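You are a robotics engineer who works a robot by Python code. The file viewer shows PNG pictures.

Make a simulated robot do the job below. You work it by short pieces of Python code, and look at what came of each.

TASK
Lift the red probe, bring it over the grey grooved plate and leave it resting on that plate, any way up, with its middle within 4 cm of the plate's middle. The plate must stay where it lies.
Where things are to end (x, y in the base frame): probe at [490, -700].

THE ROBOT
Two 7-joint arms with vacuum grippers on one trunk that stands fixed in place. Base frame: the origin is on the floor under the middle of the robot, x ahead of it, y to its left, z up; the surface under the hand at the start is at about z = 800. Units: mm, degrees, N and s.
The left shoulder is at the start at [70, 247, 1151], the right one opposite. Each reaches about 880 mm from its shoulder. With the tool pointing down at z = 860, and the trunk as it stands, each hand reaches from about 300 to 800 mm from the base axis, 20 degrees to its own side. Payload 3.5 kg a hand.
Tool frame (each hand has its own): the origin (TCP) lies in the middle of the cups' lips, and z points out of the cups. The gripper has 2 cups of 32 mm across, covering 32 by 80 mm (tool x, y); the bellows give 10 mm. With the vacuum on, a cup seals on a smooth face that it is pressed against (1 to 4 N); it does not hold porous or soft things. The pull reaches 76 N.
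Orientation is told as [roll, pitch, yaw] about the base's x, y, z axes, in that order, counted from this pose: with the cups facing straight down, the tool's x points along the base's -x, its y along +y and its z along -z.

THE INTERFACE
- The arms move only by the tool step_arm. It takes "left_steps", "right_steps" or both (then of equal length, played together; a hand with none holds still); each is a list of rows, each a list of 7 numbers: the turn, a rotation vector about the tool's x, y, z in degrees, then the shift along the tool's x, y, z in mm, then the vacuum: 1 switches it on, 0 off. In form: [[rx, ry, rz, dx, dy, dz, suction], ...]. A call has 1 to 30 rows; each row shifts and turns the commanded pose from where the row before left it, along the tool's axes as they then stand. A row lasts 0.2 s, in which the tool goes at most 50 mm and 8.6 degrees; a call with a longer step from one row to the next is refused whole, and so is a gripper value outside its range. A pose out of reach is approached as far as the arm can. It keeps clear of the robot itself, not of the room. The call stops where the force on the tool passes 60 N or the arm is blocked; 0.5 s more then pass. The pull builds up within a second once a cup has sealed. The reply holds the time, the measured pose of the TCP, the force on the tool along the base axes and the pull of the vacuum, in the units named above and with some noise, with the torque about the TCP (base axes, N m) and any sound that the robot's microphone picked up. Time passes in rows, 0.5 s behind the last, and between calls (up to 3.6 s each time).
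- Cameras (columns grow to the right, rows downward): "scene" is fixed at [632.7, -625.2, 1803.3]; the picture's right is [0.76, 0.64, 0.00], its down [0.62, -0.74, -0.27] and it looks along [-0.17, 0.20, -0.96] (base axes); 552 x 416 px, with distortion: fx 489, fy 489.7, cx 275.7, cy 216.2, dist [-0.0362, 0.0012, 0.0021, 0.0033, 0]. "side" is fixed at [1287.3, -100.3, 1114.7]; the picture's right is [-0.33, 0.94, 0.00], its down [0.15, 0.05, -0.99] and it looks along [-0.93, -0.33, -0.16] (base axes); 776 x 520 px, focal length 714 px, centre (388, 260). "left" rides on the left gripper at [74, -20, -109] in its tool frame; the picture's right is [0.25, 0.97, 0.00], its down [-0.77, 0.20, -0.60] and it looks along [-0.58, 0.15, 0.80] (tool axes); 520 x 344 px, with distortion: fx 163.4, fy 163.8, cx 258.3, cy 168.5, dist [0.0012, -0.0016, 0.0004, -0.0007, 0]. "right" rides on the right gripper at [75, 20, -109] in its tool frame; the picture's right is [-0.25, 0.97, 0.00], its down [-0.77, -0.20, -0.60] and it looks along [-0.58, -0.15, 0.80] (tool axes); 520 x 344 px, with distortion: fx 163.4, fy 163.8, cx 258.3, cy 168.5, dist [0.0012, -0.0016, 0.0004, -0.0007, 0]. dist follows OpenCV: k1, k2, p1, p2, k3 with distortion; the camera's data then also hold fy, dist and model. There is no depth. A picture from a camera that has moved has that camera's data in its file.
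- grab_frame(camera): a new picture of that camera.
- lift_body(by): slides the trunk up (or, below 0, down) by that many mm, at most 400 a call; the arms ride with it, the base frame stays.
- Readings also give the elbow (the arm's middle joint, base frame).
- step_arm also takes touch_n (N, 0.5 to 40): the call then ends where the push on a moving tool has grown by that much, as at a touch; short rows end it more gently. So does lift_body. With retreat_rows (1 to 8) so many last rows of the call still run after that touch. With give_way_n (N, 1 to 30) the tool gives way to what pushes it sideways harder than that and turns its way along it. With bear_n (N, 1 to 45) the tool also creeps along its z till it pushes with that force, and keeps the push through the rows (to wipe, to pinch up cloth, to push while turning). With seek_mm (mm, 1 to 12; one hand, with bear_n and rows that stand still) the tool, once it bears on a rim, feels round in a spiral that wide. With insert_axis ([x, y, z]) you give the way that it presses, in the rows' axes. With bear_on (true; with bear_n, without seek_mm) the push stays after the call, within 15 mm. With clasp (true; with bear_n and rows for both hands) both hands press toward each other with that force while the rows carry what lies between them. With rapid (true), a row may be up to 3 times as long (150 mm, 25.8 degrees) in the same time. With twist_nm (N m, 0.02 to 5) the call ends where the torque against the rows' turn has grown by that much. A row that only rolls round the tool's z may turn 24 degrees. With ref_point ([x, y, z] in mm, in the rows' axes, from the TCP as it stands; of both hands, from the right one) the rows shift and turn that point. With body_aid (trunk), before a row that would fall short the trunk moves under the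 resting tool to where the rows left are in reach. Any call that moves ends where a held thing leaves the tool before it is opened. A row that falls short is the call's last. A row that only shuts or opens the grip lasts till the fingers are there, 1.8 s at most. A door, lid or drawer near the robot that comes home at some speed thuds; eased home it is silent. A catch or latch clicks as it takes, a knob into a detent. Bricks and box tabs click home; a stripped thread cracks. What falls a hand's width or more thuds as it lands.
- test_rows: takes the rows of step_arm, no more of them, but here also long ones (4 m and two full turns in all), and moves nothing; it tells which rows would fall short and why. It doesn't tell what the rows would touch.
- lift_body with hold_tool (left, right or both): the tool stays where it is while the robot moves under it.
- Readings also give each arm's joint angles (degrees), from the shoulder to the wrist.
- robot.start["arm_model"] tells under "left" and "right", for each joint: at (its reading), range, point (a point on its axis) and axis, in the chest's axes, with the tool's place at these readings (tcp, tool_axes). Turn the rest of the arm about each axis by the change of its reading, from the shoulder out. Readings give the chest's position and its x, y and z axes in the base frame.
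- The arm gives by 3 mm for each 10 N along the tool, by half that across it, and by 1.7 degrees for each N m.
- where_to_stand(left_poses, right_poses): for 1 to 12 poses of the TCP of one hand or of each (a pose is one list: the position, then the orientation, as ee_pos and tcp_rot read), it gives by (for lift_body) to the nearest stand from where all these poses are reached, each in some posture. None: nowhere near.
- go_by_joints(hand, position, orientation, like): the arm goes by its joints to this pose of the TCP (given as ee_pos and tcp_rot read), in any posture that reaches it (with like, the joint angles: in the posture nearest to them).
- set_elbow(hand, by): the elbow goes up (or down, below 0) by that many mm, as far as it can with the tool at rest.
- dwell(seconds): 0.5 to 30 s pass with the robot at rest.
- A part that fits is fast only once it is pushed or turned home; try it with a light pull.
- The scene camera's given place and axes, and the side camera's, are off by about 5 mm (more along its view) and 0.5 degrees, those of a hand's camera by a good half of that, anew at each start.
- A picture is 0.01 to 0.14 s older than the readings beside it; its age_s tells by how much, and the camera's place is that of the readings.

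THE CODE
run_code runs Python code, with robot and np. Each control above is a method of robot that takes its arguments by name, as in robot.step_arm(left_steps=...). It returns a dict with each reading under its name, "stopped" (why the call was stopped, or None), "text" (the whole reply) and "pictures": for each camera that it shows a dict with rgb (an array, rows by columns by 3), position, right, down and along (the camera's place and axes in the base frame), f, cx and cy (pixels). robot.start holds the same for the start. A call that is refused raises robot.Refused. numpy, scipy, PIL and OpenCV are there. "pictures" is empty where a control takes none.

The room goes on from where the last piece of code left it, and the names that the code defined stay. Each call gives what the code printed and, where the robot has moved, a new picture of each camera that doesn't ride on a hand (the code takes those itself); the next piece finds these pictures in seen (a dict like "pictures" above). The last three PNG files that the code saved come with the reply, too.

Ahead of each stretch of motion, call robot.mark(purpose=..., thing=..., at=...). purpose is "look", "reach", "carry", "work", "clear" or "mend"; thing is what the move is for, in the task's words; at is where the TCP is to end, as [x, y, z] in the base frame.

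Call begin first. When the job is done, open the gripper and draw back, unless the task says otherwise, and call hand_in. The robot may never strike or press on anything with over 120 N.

Request:
begin()

```text
The code runs in /workdir/runs/start0.
time_s: 0.0
left_ee_pos: [543.9, -70.9, 1060.7]
left_tcp_rot: [0.0, 0.0, -0.1]
left_contact_force: [-0.9, 0.6, -0.2]
left_torque: [0.03, 0.0, 0.0]
left_pull: 0.0
left_joint angles: [135.5, -16.5, 43.7, 73.4, 38.7, -57.2, 8.7]
left_elbow: [322.2, 124.8, 1376.0]
right_ee_pos: [345.9, -477.3, 1009.6]
right_tcp_rot: [0.1, 0.0, 0.0]
right_contact_force: [0.5, -0.6, 0.3]
right_torque: [-0.03, 0.02, -0.01]
right_pull: 0.1
right_joint angles: [161.4, 12.1, -39.5, 127.3, -3.3, -30.8, -39.2]
right_elbow: [204.0, -341.4, 1472.5]
trunk travel left (down, up): [-647.0, 193.0]
chest position: [-0.0, -1.2, 1151.0]
chest axes: [[1.0, 0.0002, -0.0001], [-0.0002, 1.0, 0.0002], [0.0001, -0.0002, 1.0]]
at 0 s; pictures: scene, side
```

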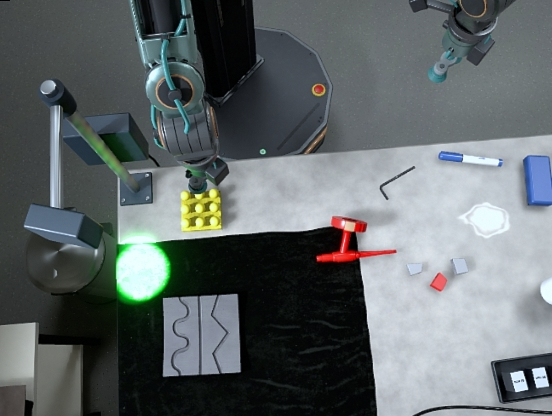

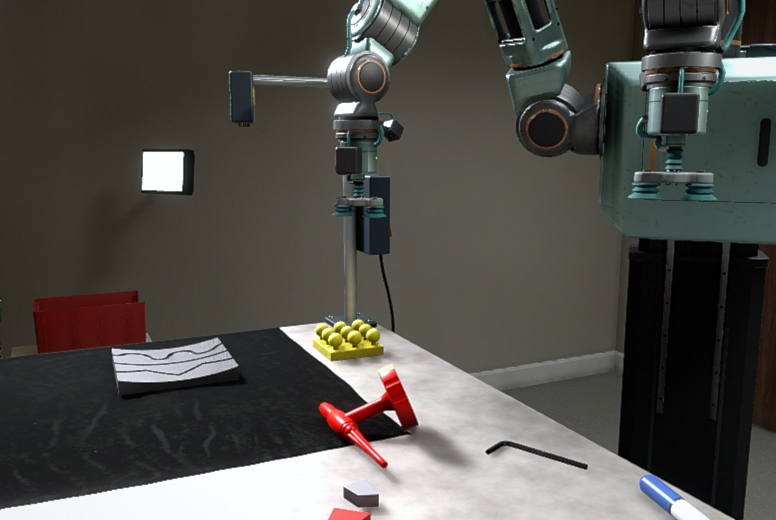

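```python
from PIL import Image
import cv2
print({k:(v if k not in('pictures',) else None) for k,v in robot.start.items()})
P={}
for c in ['scene','side','left','right']:
    r=robot.grab_frame(camera=c)
    P[c]=r['pictures'][c]
    print(c,{k:v for k,v in P[c].items() if k!='rgb'})
def crop(p,x0,y0,x1,y1,s,name):
    a=p['rgb'] if isinstance(p,dict) else p
    im=Image.fromarray(np.asarray(a).astype(np.uint8)).crop((x0,y0,x1,y1)).resize((int((x1-x0)*s),int((y1-y0)*s)),Image.BICUBIC)
    im.save(name)
crop(P['scene'],300,195,420,285,8,'a.png')
crop(P['side'],300,350,450,480,7,'b.png')
crop(P['right'],0,0,520,344,2,'c.png')
```

```text
{'stopped': None, 'text': 'time_s: 0.0\nleft_ee_pos: [543.9, -70.9, 1060.7]\nleft_tcp_rot: [0.0, 0.0, -0.1]\nleft_contact_force: [-0.9, 0.6, -0.2]\nleft_torque: [0.03, 0.0, 0.0]\nleft_pull: 0.0\nleft_joint angles: [135.5, -16.5, 43.7, 73.4, 38.7, -57.2, 8.7]\nleft_elbow: [322.2, 124.8, 1376.0]\nright_ee_pos: [345.9, -477.3, 1009.6]\nright_tcp_rot: [0.1, 0.0, 0.0]\nright_contact_force: [0.5, -0.6, 0.3]\nright_torque: [-0.03, 0.02, -0.01]\nright_pull: 0.1\nright_joint angles: [161.4, 12.1, -39.5, 127.3, -3.3, -30.8, -39.2]\nright_elbow: [204.0, -341.4, 1472.5]\ntrunk travel left (down, up): [-647.0, 193.0]\nchest position: [-0.0, -1.2, 1151.0]\nchest axes: [[1.0, 0.0002, -0.0001], [-0.0002, 1.0, 0.0002], [0.0001, -0.0002, 1.0]]', 'time_s': 0.0, 'left_ee_pos': [543.9, -70.9, 1060.7], 'left_tcp_rot': [0.0, 0.0, -0.1], 'left_contact_force': [-0.9, 0.6, -0.2], 'left_torque': [0.03, 0.0, 0.0], 'left_pull': 0.0, 'left_joint angles': [135.5, -16.5, 43.7, 73.4, 38.7, -57.2, 8.7], 'left_elbow': [322.2, 124.8, 1376.0], 'right_ee_pos': [345.9, -477.3, 1009.6], 'right_tcp_rot': [0.1, 0.0, 0.0], 'right_contact_force': [0.5, -0.6, 0.3], 'right_torque': [-0.03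, 0.02, -0.01], 'right_pull': 0.1, 'right_joint angles': [161.4, 12.1, -39.5, 127.3, -3.3, -30.8, -39.2], 'right_elbow': [204.0, -341.4, 1472.5], 'trunk travel left (down, up)': [-647.0, 193.0], 'chest position': [-0.0, -1.2, 1151.0], 'chest axes': [[1.0, 0.0002, -0.0001], [-0.0002, 1.0, 0.0002], [0.0001, -0.0002, 1.0]], 'pictures': None, 'arm_model': {'left': {'at': [135.51, -16.49, 43.75, 73.38, 38.65, -57.2, 8.72], 'range': [[-66.0, 170.0], [-23.0, 147.0], [-147.0, 147.0], [2.0, 144.0], [-84.0, 84.0], [-115.0, 115.0], [-172.0, 172.0]], 'point': [[69.8, 174.4, 0.0], [69.8, 246.9, 0.0], [141.8, 216.5, 73.4], [321.6, 125.0, 224.4], [480.2, -61.1, 142.1], [544.7, -70.9, 100.0], [544.7, -70.9, 45.0]], 'axis': [[0.0, -1.0, 0.0002], [-0.7135, 0.0001, 0.7007], [-0.6718, 0.2837, -0.6842], [0.637, 0.6926, -0.3383], [0.5357, -0.0822, 0.8404], [-0.1513, -0.9885, -0.0002], [0.0004, -0.0003, 1.0]], 'slides': [False, False, False, False, False, False, False], 'tcp': [544.6, -70.9, -90.0], 'tool_axes': [[-1.0, -0.0004, 0.0004], [-0.0004, 1.0, 0.0003], [-0.0004, 0.0003, -1.0]]}, 'right': {'at': [161.39, 12.13, -39.46, 127.27, -3.28, -30.76, -39.21], 'range': [[-66.0, 170.0], [-23.0, 147.0], [-147.0, 147.0], [2.0, 144.0], [-84.0, 84.0], [-115.0, 115.0], [-172.0, 172.0]], 'point': [[69.8, -174.0, 0.1], [69.8, -246.5, 0.1], [103.3, -269.0, 99.4], [202.7, -340.8, 319.6], [315.4, -451.8, 115.8], [346.2, -476.9, 49.1], [346.2, -476.9, -5.9]], 'axis': [[0.0, -1.0, 0.0002], [0.9478, -0.0001, -0.319], [0.3119, -0.21, 0.9266], [0.6542, 0.7548, -0.0491], [-0.6655, 0.5435, -0.5117], [-0.6325, -0.7745, 0.0], [0.0002, -0.0002, -1.0]], 'slides': [False, False, False, False, False, False, False], 'tcp': [346.3, -477.0, -140.9], 'tool_axes': [[-1.0, 0.0004, -0.0002], [0.0004, 1.0, -0.0002], [0.0002, -0.0002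, -1.0]]}}}
scene {'position': array([ 632.7, -625.2, 1803.3]), 'right': array([0.7648, 0.6443, 0.    ]), 'down': array([ 0.6209, -0.7369, -0.2674]), 'along': array([-0.1723,  0.2045, -0.9636]), 'f': 489.0, 'cx': 275.7, 'cy': 216.2, 'fy': 489.7, 'dist': array([-0.0362,  0.0012,  0.0021,  0.0033,  0.    ]), 'model': 'radial', 'age_s': 0.11}
side {'position': array([1287.3, -100.3, 1114.7]), 'right': array([-0.3312,  0.9436,  0.    ]), 'down': array([ 0.1546,  0.0543, -0.9865]), 'along': array([-0.9308, -0.3267, -0.1639]), 'f': 714.3, 'cx': 388.0, 'cy': 260.0, 'age_s': 0.069}
left {'position': array([ 471.2,  -91. , 1169.5]), 'right': array([-0.2529,  0.9674,  0.0016]), 'down': array([0.7708, 0.2005, 0.6046]), 'along': array([ 0.5847,  0.1542, -0.7965]), 'f': 163.4, 'cx': 258.3, 'cy': 168.5, 'fy': 163.8, 'dist': array([ 0.0012, -0.0016,  0.0004, -0.0007,  0.    ]), 'model': 'radial', 'age_s': 0.013}
right {'position': array([ 271.9, -458.4, 1118.8]), 'right': array([2.523e-01, 9.676e-01, 6.000e-04]), 'down': array([ 0.7711, -0.2015,  0.604 ]), 'along': array([ 0.5846, -0.152 , -0.797 ]), 'f': 163.4, 'cx': 258.3, 'cy': 168.5, 'fy': 163.8, 'dist': array([ 0.0012, -0.0016,  0.0004, -0.0007,  0.    ]), 'model': 'radial', 'age_s': 0.041}
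at 0 s; pictures: a.png, b.png, c.png
```

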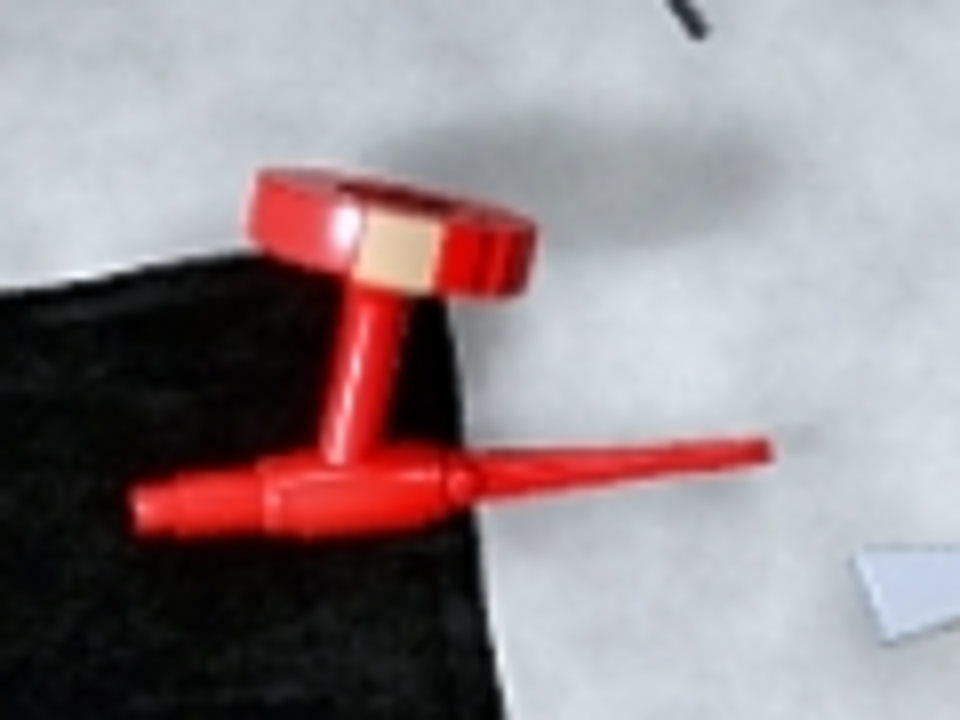

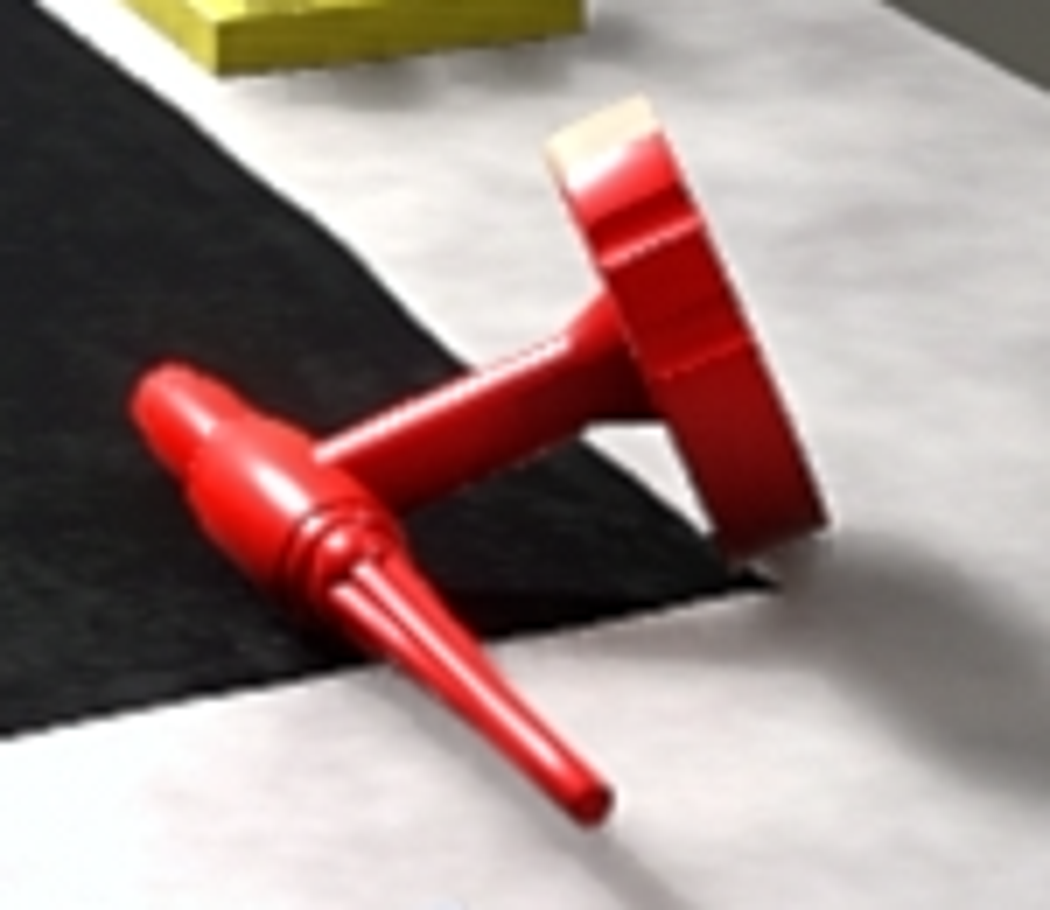

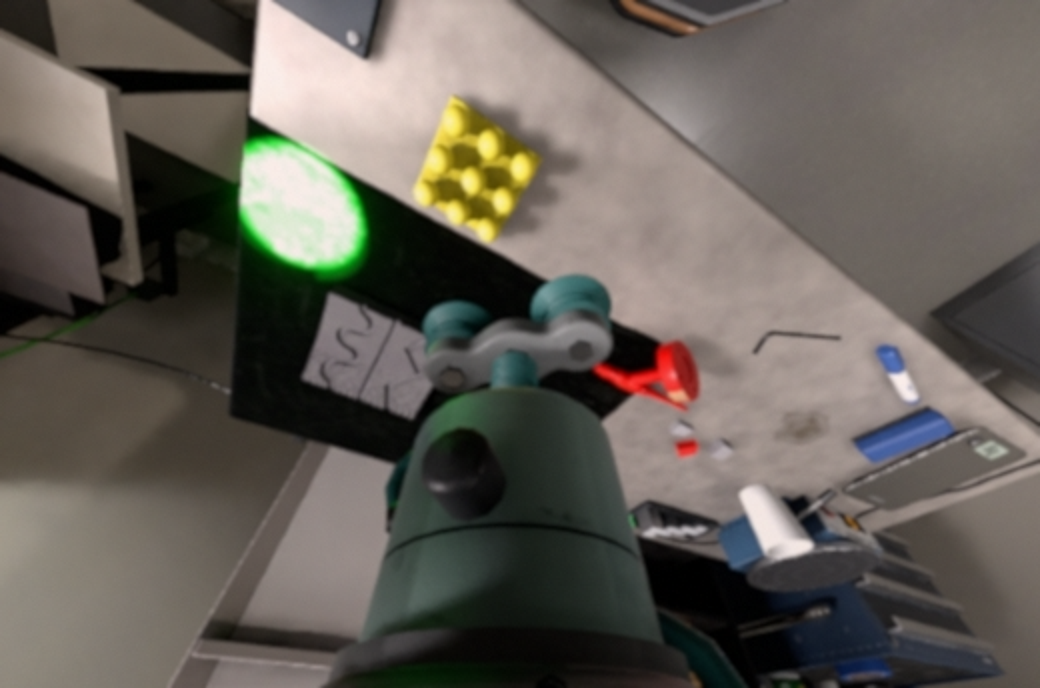

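```python
def avg(c,n=8):
    A=[];
    for i in range(n):
        p=robot.grab_frame(camera=c)['pictures'][c]; A.append(p['rgb'].astype(float))
    p=dict(p); p['rgb']=np.mean(A,0); return p
for c in P: P[c]=avg(c)
crop(P['right'],285,155,365,215,12,'a.png')
crop(P['left'],0,0,520,344,2,'b.png')
crop(P['side'],90,300,440,500,3.5,'c.png')
```

```text
at 0 s; pictures: a.png, b.png, c.png
```

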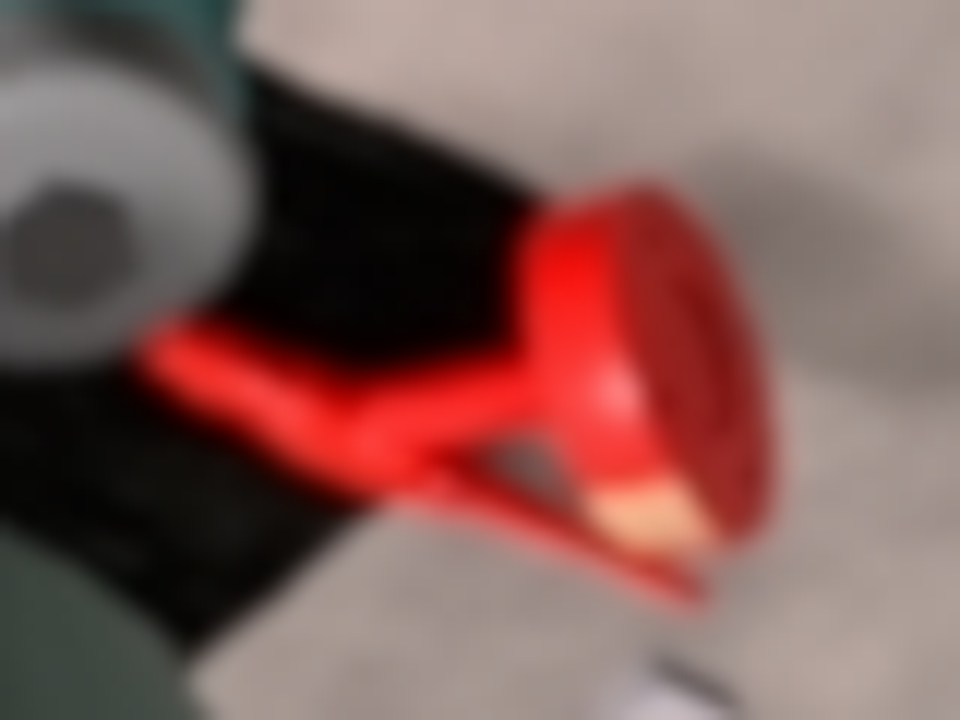

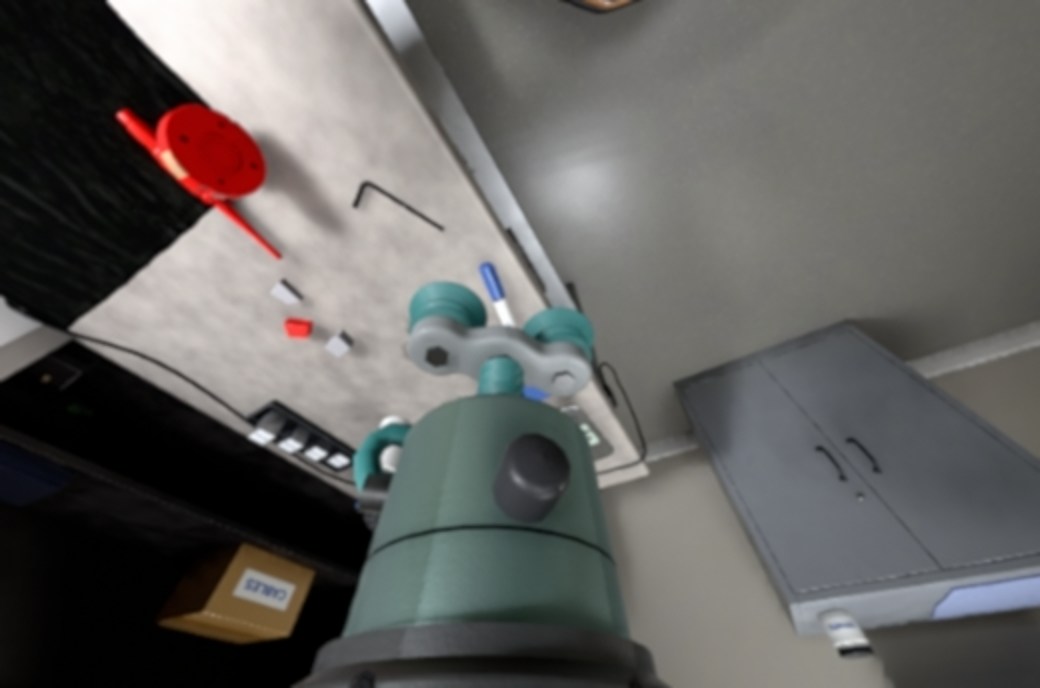

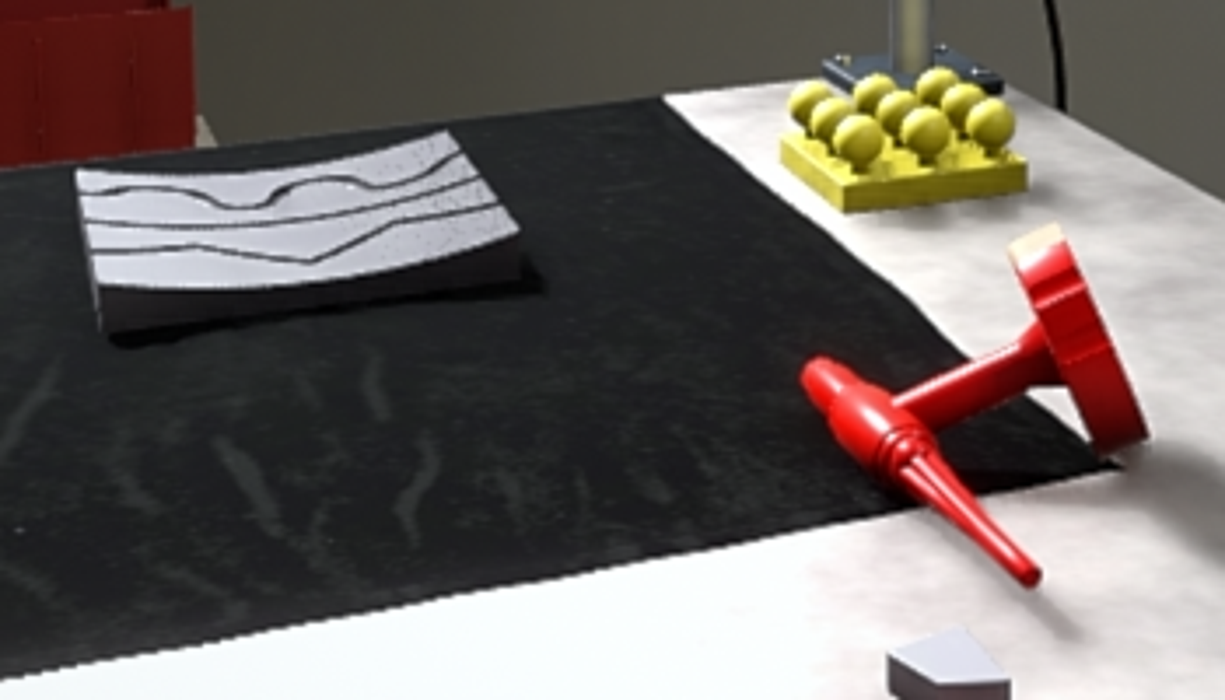

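```python
P['left']=avg('left',20)
crop(P['left'],50,40,150,135,10,'a.png')
a=P['left']['rgb'][:,:,0]
g=np.clip((a-100)*255/110,0,255)
crop(np.dstack([g,g,g]),70,45,140,105,14,'b.png')
a=P['right']['rgb'][:,:,0]
g=np.clip((a-100)*255/110,0,255)
crop(np.dstack([g,g,g]),320,165,360,210,20,'c.png')
```

```text
at 0 s; pictures: a.png, b.png, c.png
```

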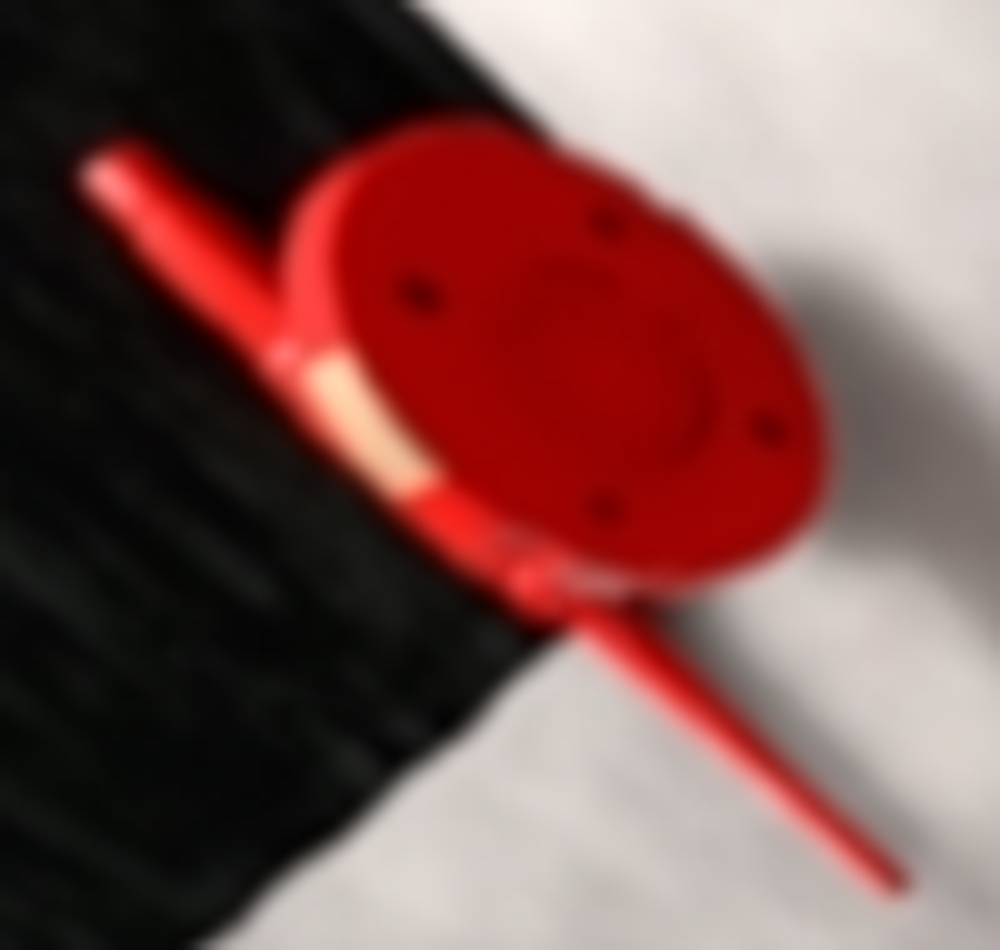

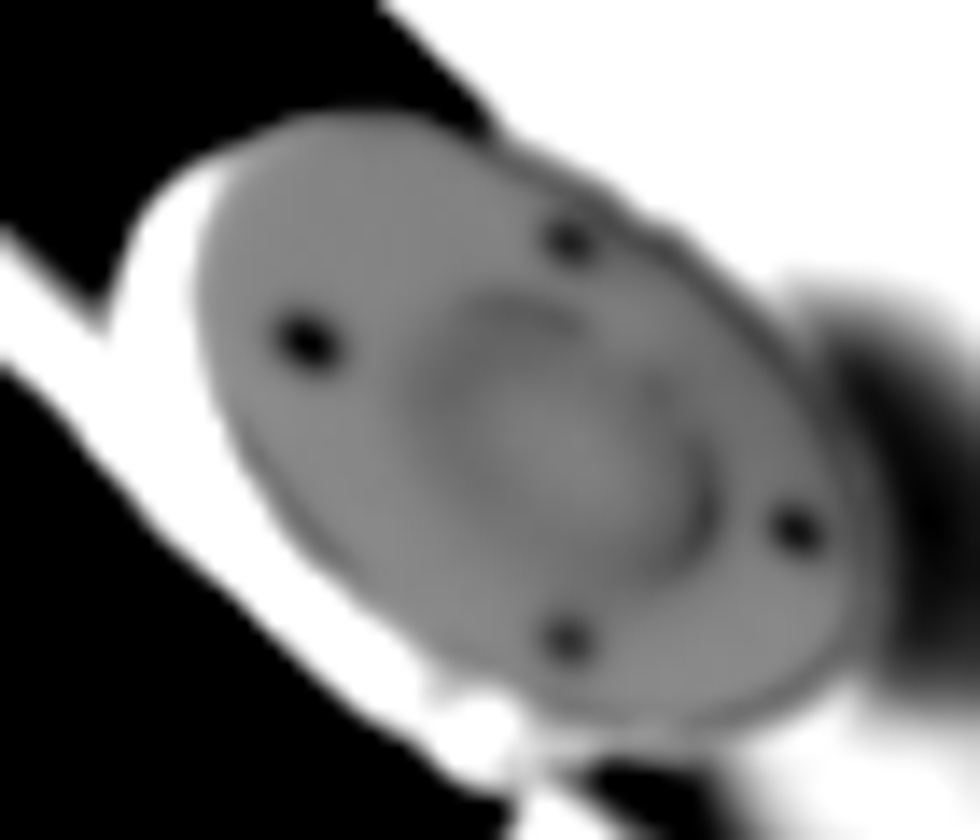

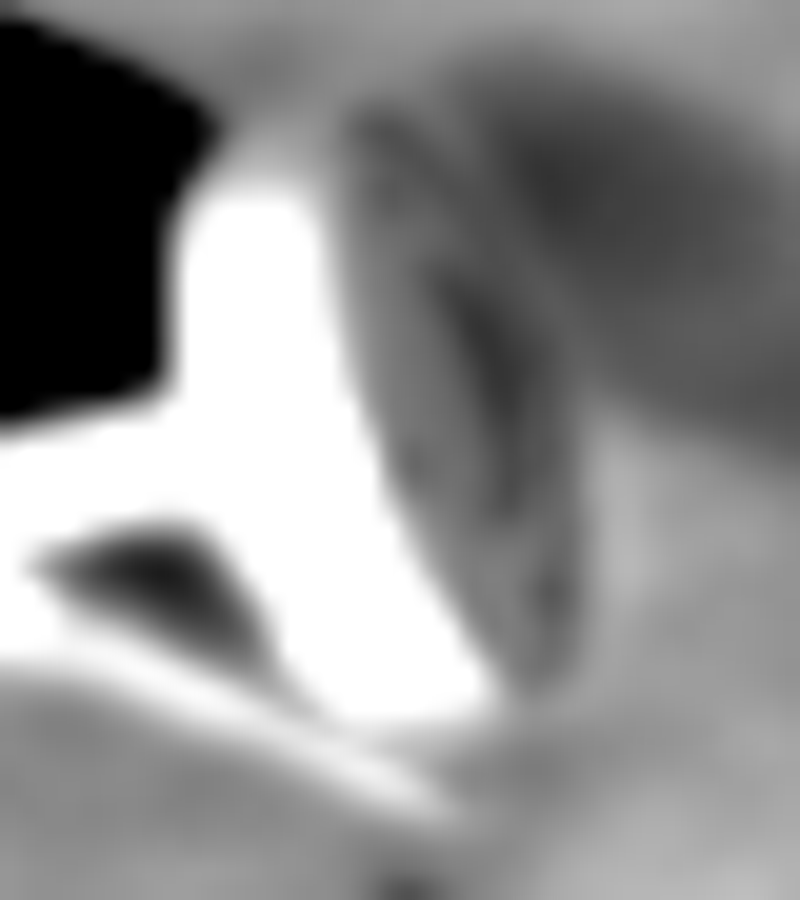

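```python
from scipy.optimize import least_squares
from scipy.spatial.transform import Rotation as Rot
def K(p): return np.array([[p['f'],0,p['cx']],[0,p.get('fy',p['f']),p['cy']],[0,0,1.]])
def D(p): return np.array(p.get('dist',np.zeros(5)),float)
def Rm(p): return np.array([p['right'],p['down'],p['along']],float)
def ray(p,uv):
    n=cv2.undistortPoints(np.array([[uv]],float),K(p),D(p))[0,0]
    d=Rm(p).T@np.array([n[0],n[1],1]); return np.array(p['position'],float),d/np.linalg.norm(d)
def proj(p,X):
    X=np.atleast_2d(np.array(X,float)); Xc=(X-np.array(p['position']))@Rm(p).T
    return cv2.projectPoints(Xc,np.zeros(3),np.zeros(3),K(p),D(p))[0][:,0]
def onz(p,uv,z):
    o,d=ray(p,uv); return o+d*(z-o[2])/d[2]
def tri(obs):
    A=np.zeros((3,3));b=np.zeros(3)
    for p,uv in obs:
        o,d=ray(p,uv); M=np.eye(3)-np.outer(d,d); A+=M;b+=M@o
    X=np.linalg.solve(A,b)
    return X,[np.round(proj(p,X)[0]-uv,1) for p,uv in obs]
def u(x0,y0,s,x,y): return np.array([x0+x/s-0.5,y0+y/s-0.5])
S=lambda x,y:(P['scene'],u(300,195,8,x,y))
Sd=lambda x,y:(P['side'],u(300,350,7,x,y))
L=lambda x,y:(P['left'],u(50,40,10,x,y))
R_=lambda x,y:(P['right'],u(285,155,12,x,y))
np.set_printoptions(precision=2,suppress=True,linewidth=150)
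print('tip',tri([S(772,450),Sd(592,803),L(900,888),R_(703,600)]))
print('butt',tri([S(133,508),Sd(160,390),L(100,165),R_(150,345)]))
print('tape',tri([S(400,250),Sd(600,125),L(368,425),R_(650,520)]))
print('junction',tri([S(345,495),Sd(290,500),R_(370,440)]))
crop(P['scene'],150,280,260,390,9,'a.png')
crop(P['side'],100,325,260,405,7,'b.png')
crop(P['scene'],305,205,405,275,11,'c.png')
```

```text
tip (array([ 689.42, -314.24,  811.48]), [array([-2.2,  0.1]), array([-0.2,  1.9]), array([ 1.3, -0.1]), array([0.7, 1.6])])
butt (array([ 574.11, -431.5 ,  812.43]), [array([-1.4,  0.1]), array([-0.7,  2.5]), array([-0. , -1.9]), array([1.3, 2. ])])
tape (array([ 587.3 , -350.1 ,  869.72]), [array([-1.4, -0. ]), array([-0.8,  3.4]), array([ 0.1, -1.6]), array([1.7, 2.4])])
junction (array([ 611.94, -391.19,  812.92]), [array([-1.3, -1.4]), array([0.1, 3.1]), array([-0.1,  1.5])])
at 0 s; pictures: a.png, b.png, c.png
```

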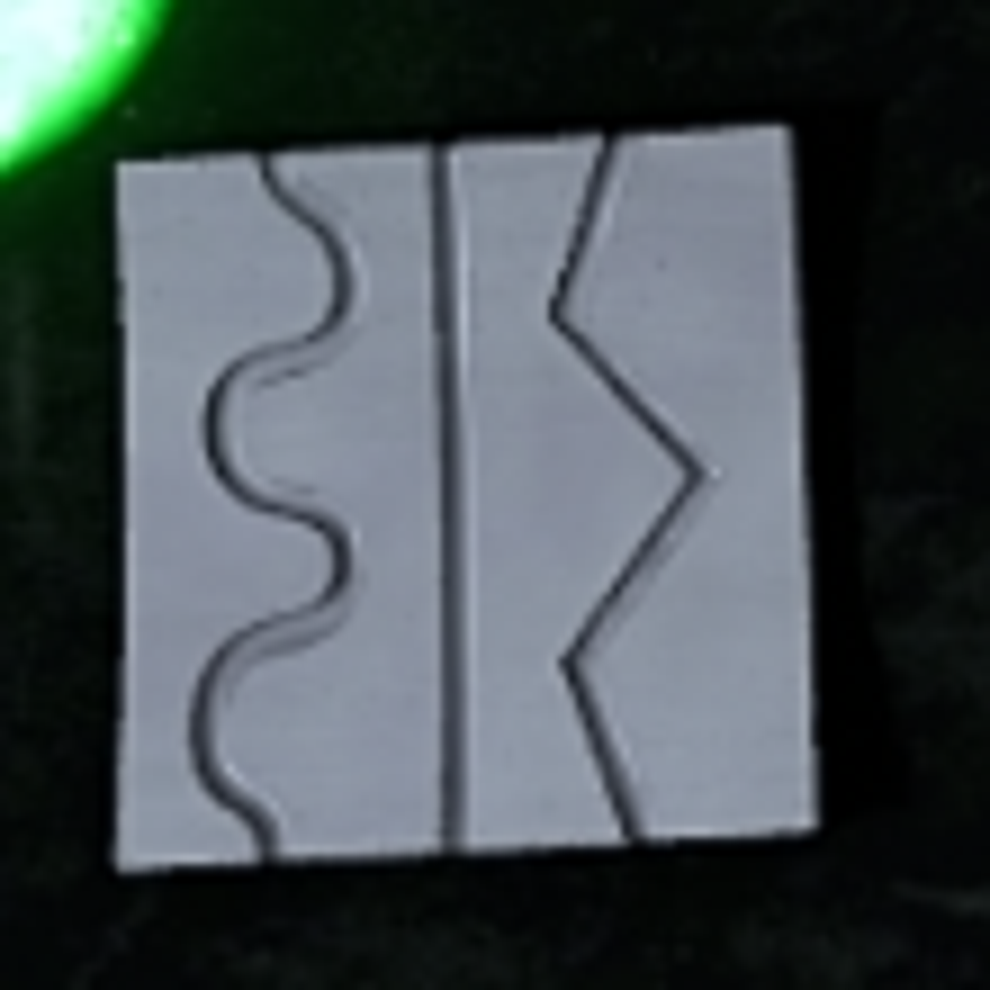

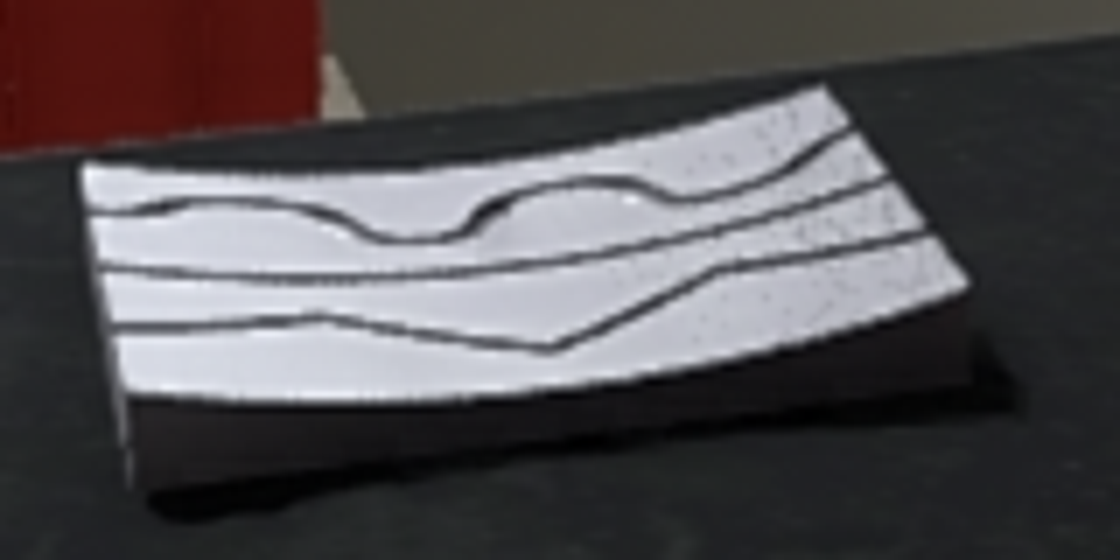

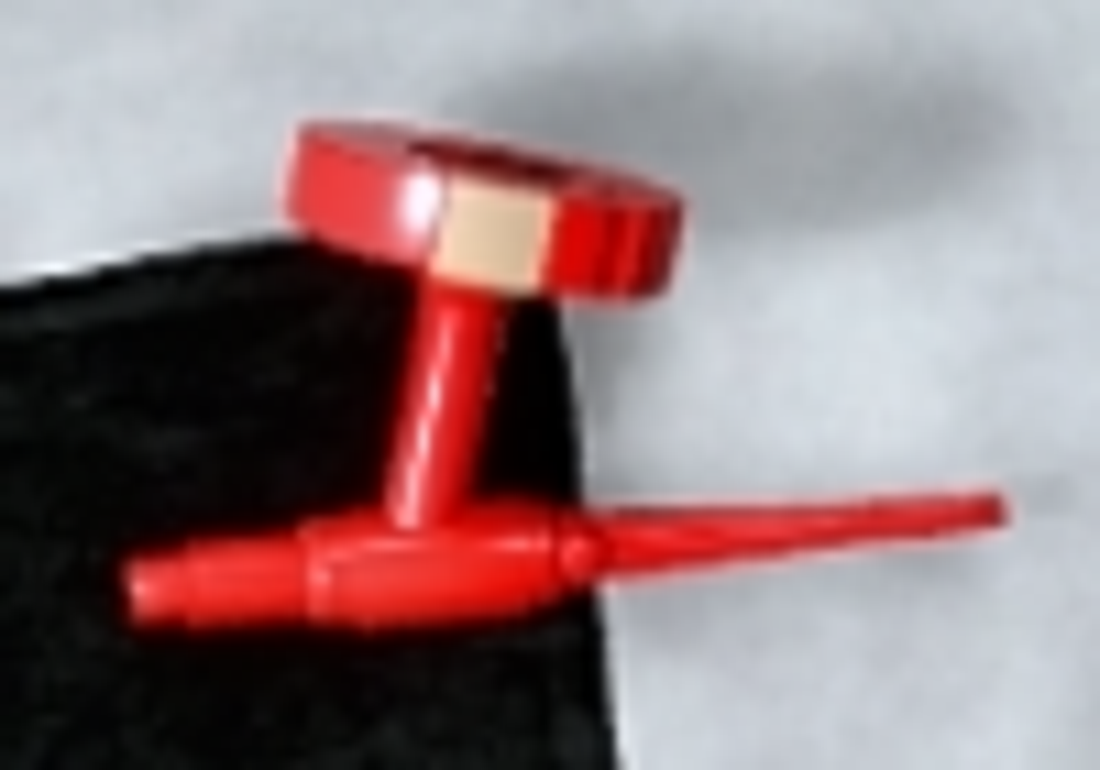

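```python
crop(P['right'],140,30,300,220,6,'a.png')
crop(P['right'],320,150,480,250,7,'b.png')
crop(P['left'],120,75,270,190,7,'c.png')
```

```text
at 0 s; pictures: a.png, b.png, c.png
```

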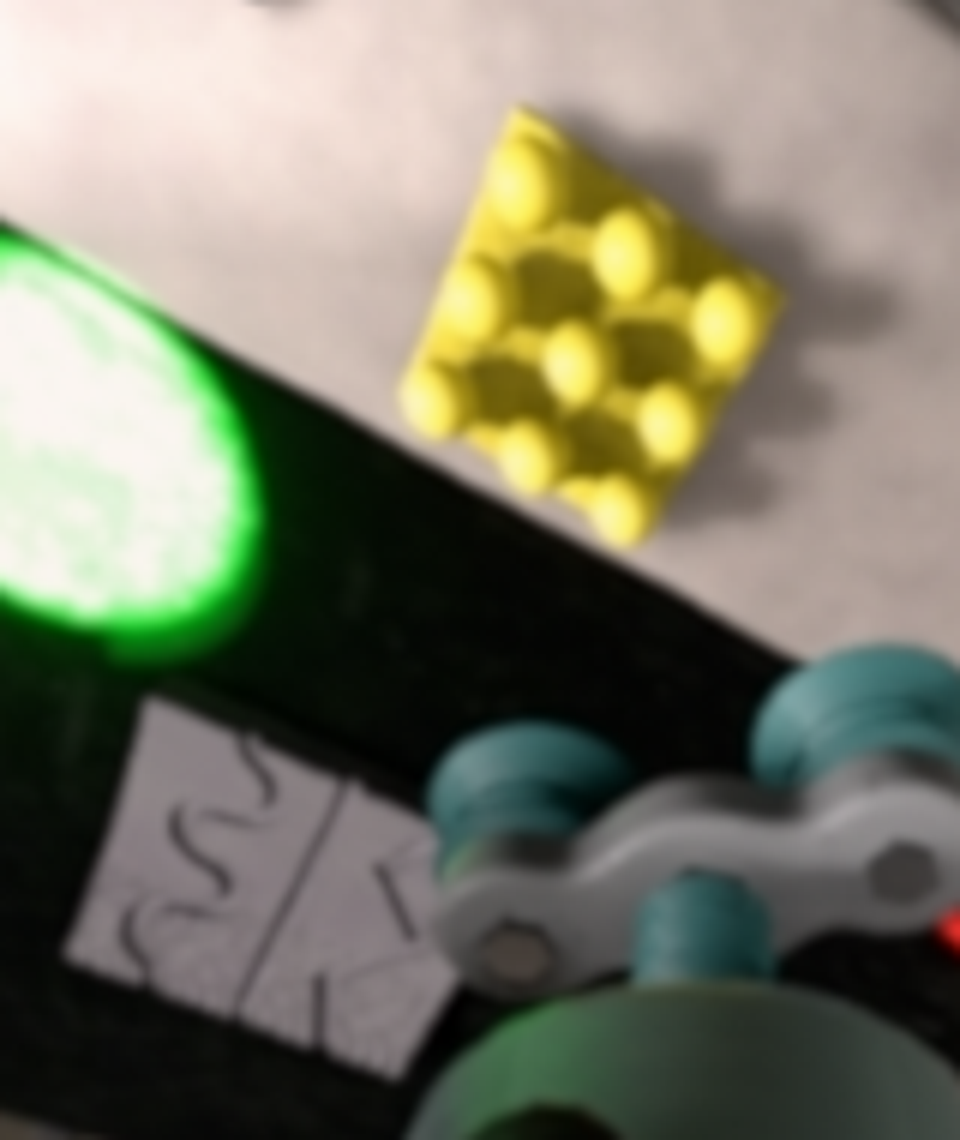

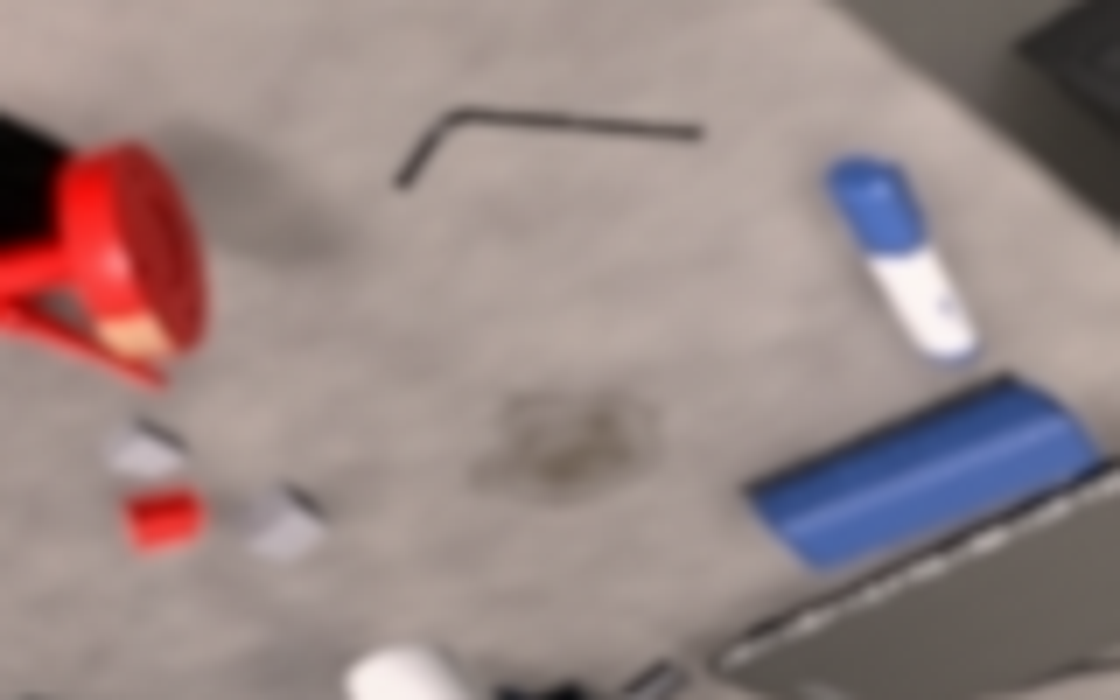

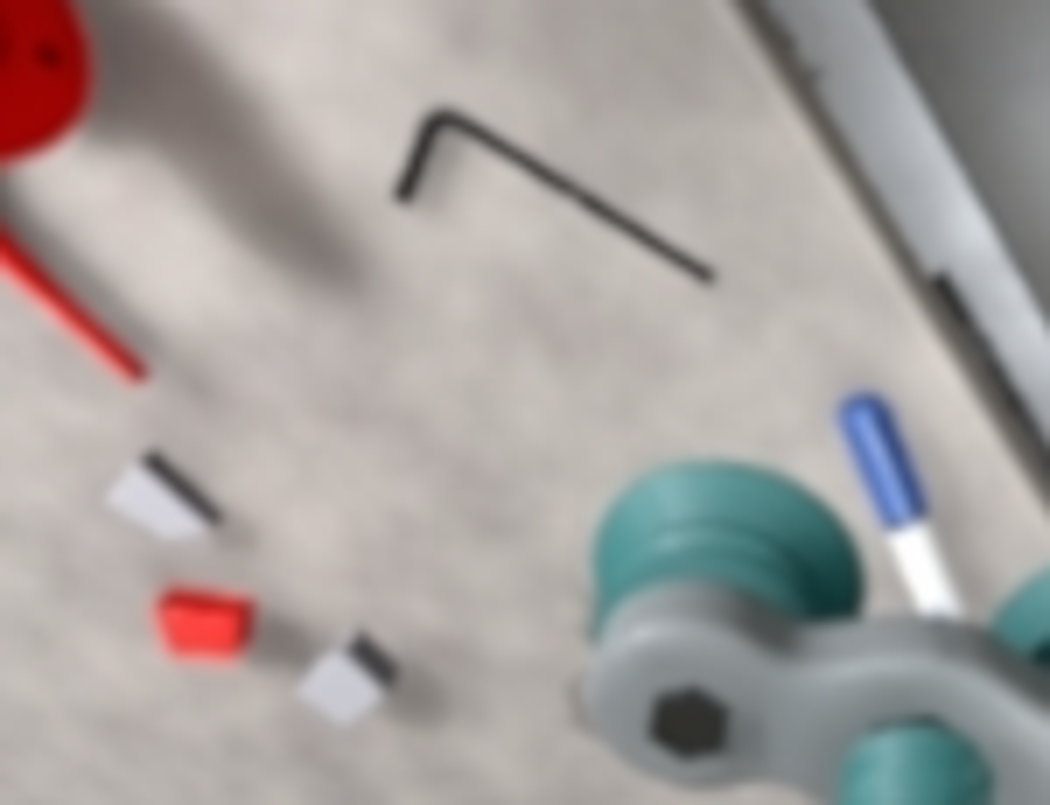

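```python
crop(P['scene'],370,140,520,300,7,'a.png')
crop(P['side'],320,420,720,520,4,'b.png')
crop(P['side'],300,100,420,370,5,'c.png')
```

```text
at 0 s; pictures: a.png, b.png, c.png
```

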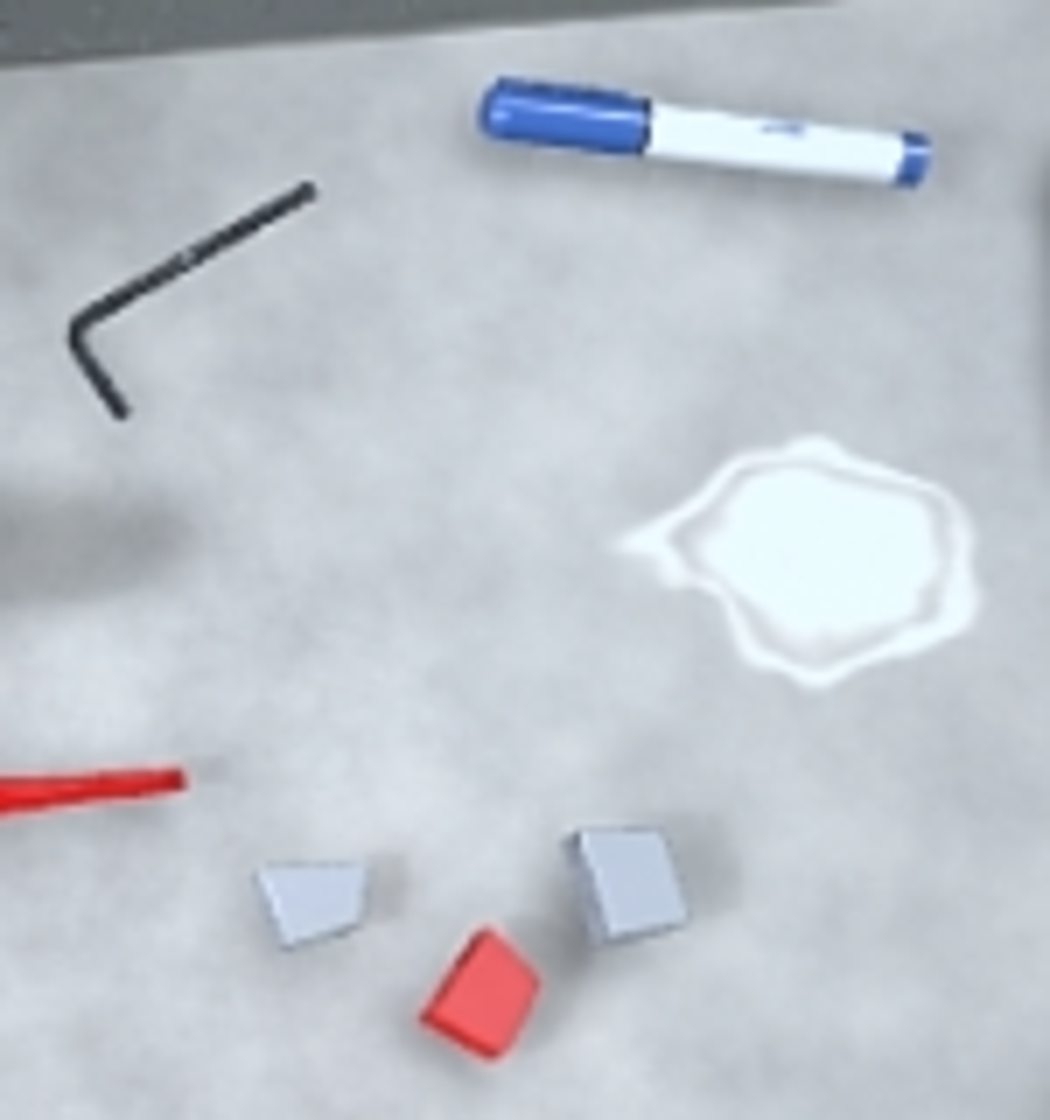

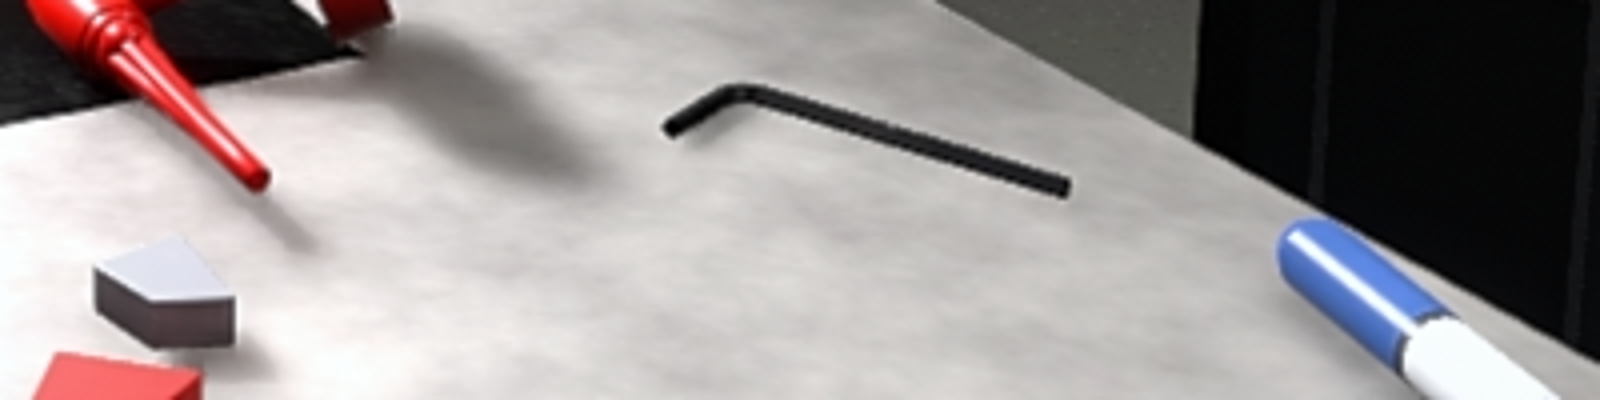

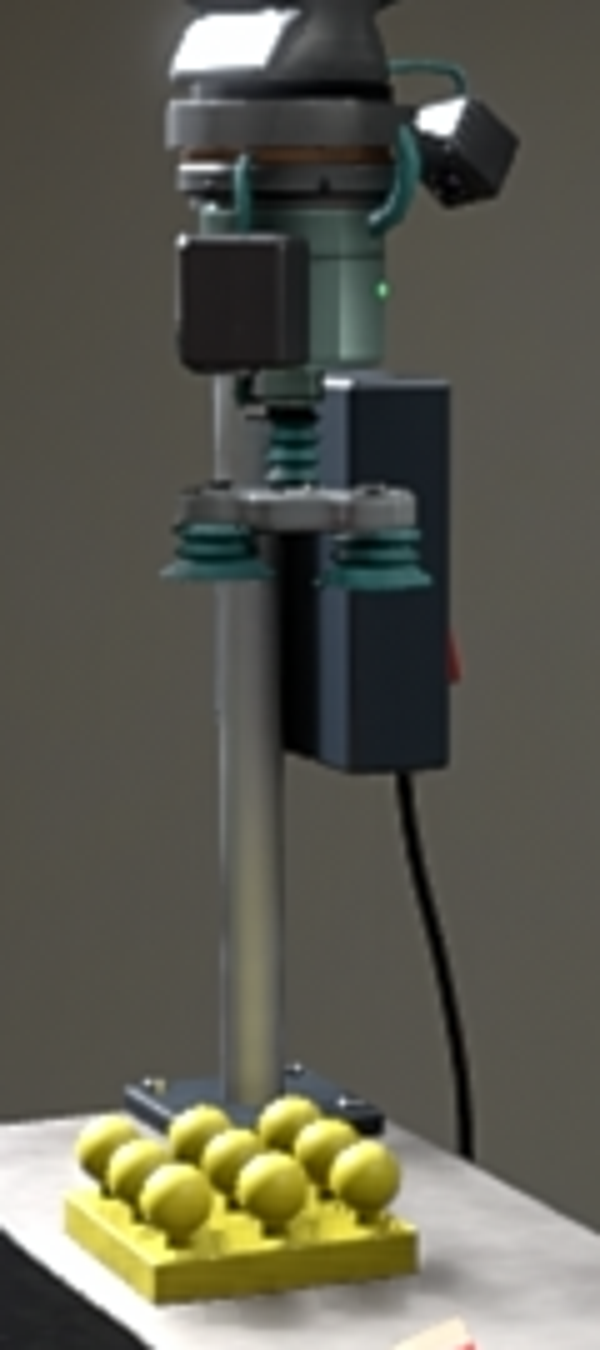

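```python
crop(P['side'],610,0,760,220,5,'a.png')
crop(P['scene'],400,0,520,100,8,'b.png')
crop(P['scene'],0,60,270,320,4,'c.png')
for h in ['left','right']:
    t=np.array(robot.start[h+'_ee_pos'])
    for c in ['scene','side',h]:
        print(h,c,proj(P[c],[t+[0,-24,0],t+[0,24,0]]))
```

```text
left scene [[434.55  72.96]
 [450.21  54.65]]
left side [[644.79 197.3 ]
 [698.03 198.58]]
left left [[229.91 155.09]
 [287.26 167.42]]
right scene [[194.7  182.99]
 [213.37 163.02]]
right side [[341.57 215.63]
 [372.92 216.79]]
right right [[230.93 168.2 ]
 [287.98 155.96]]
at 0 s; pictures: a.png, b.png, c.png
```

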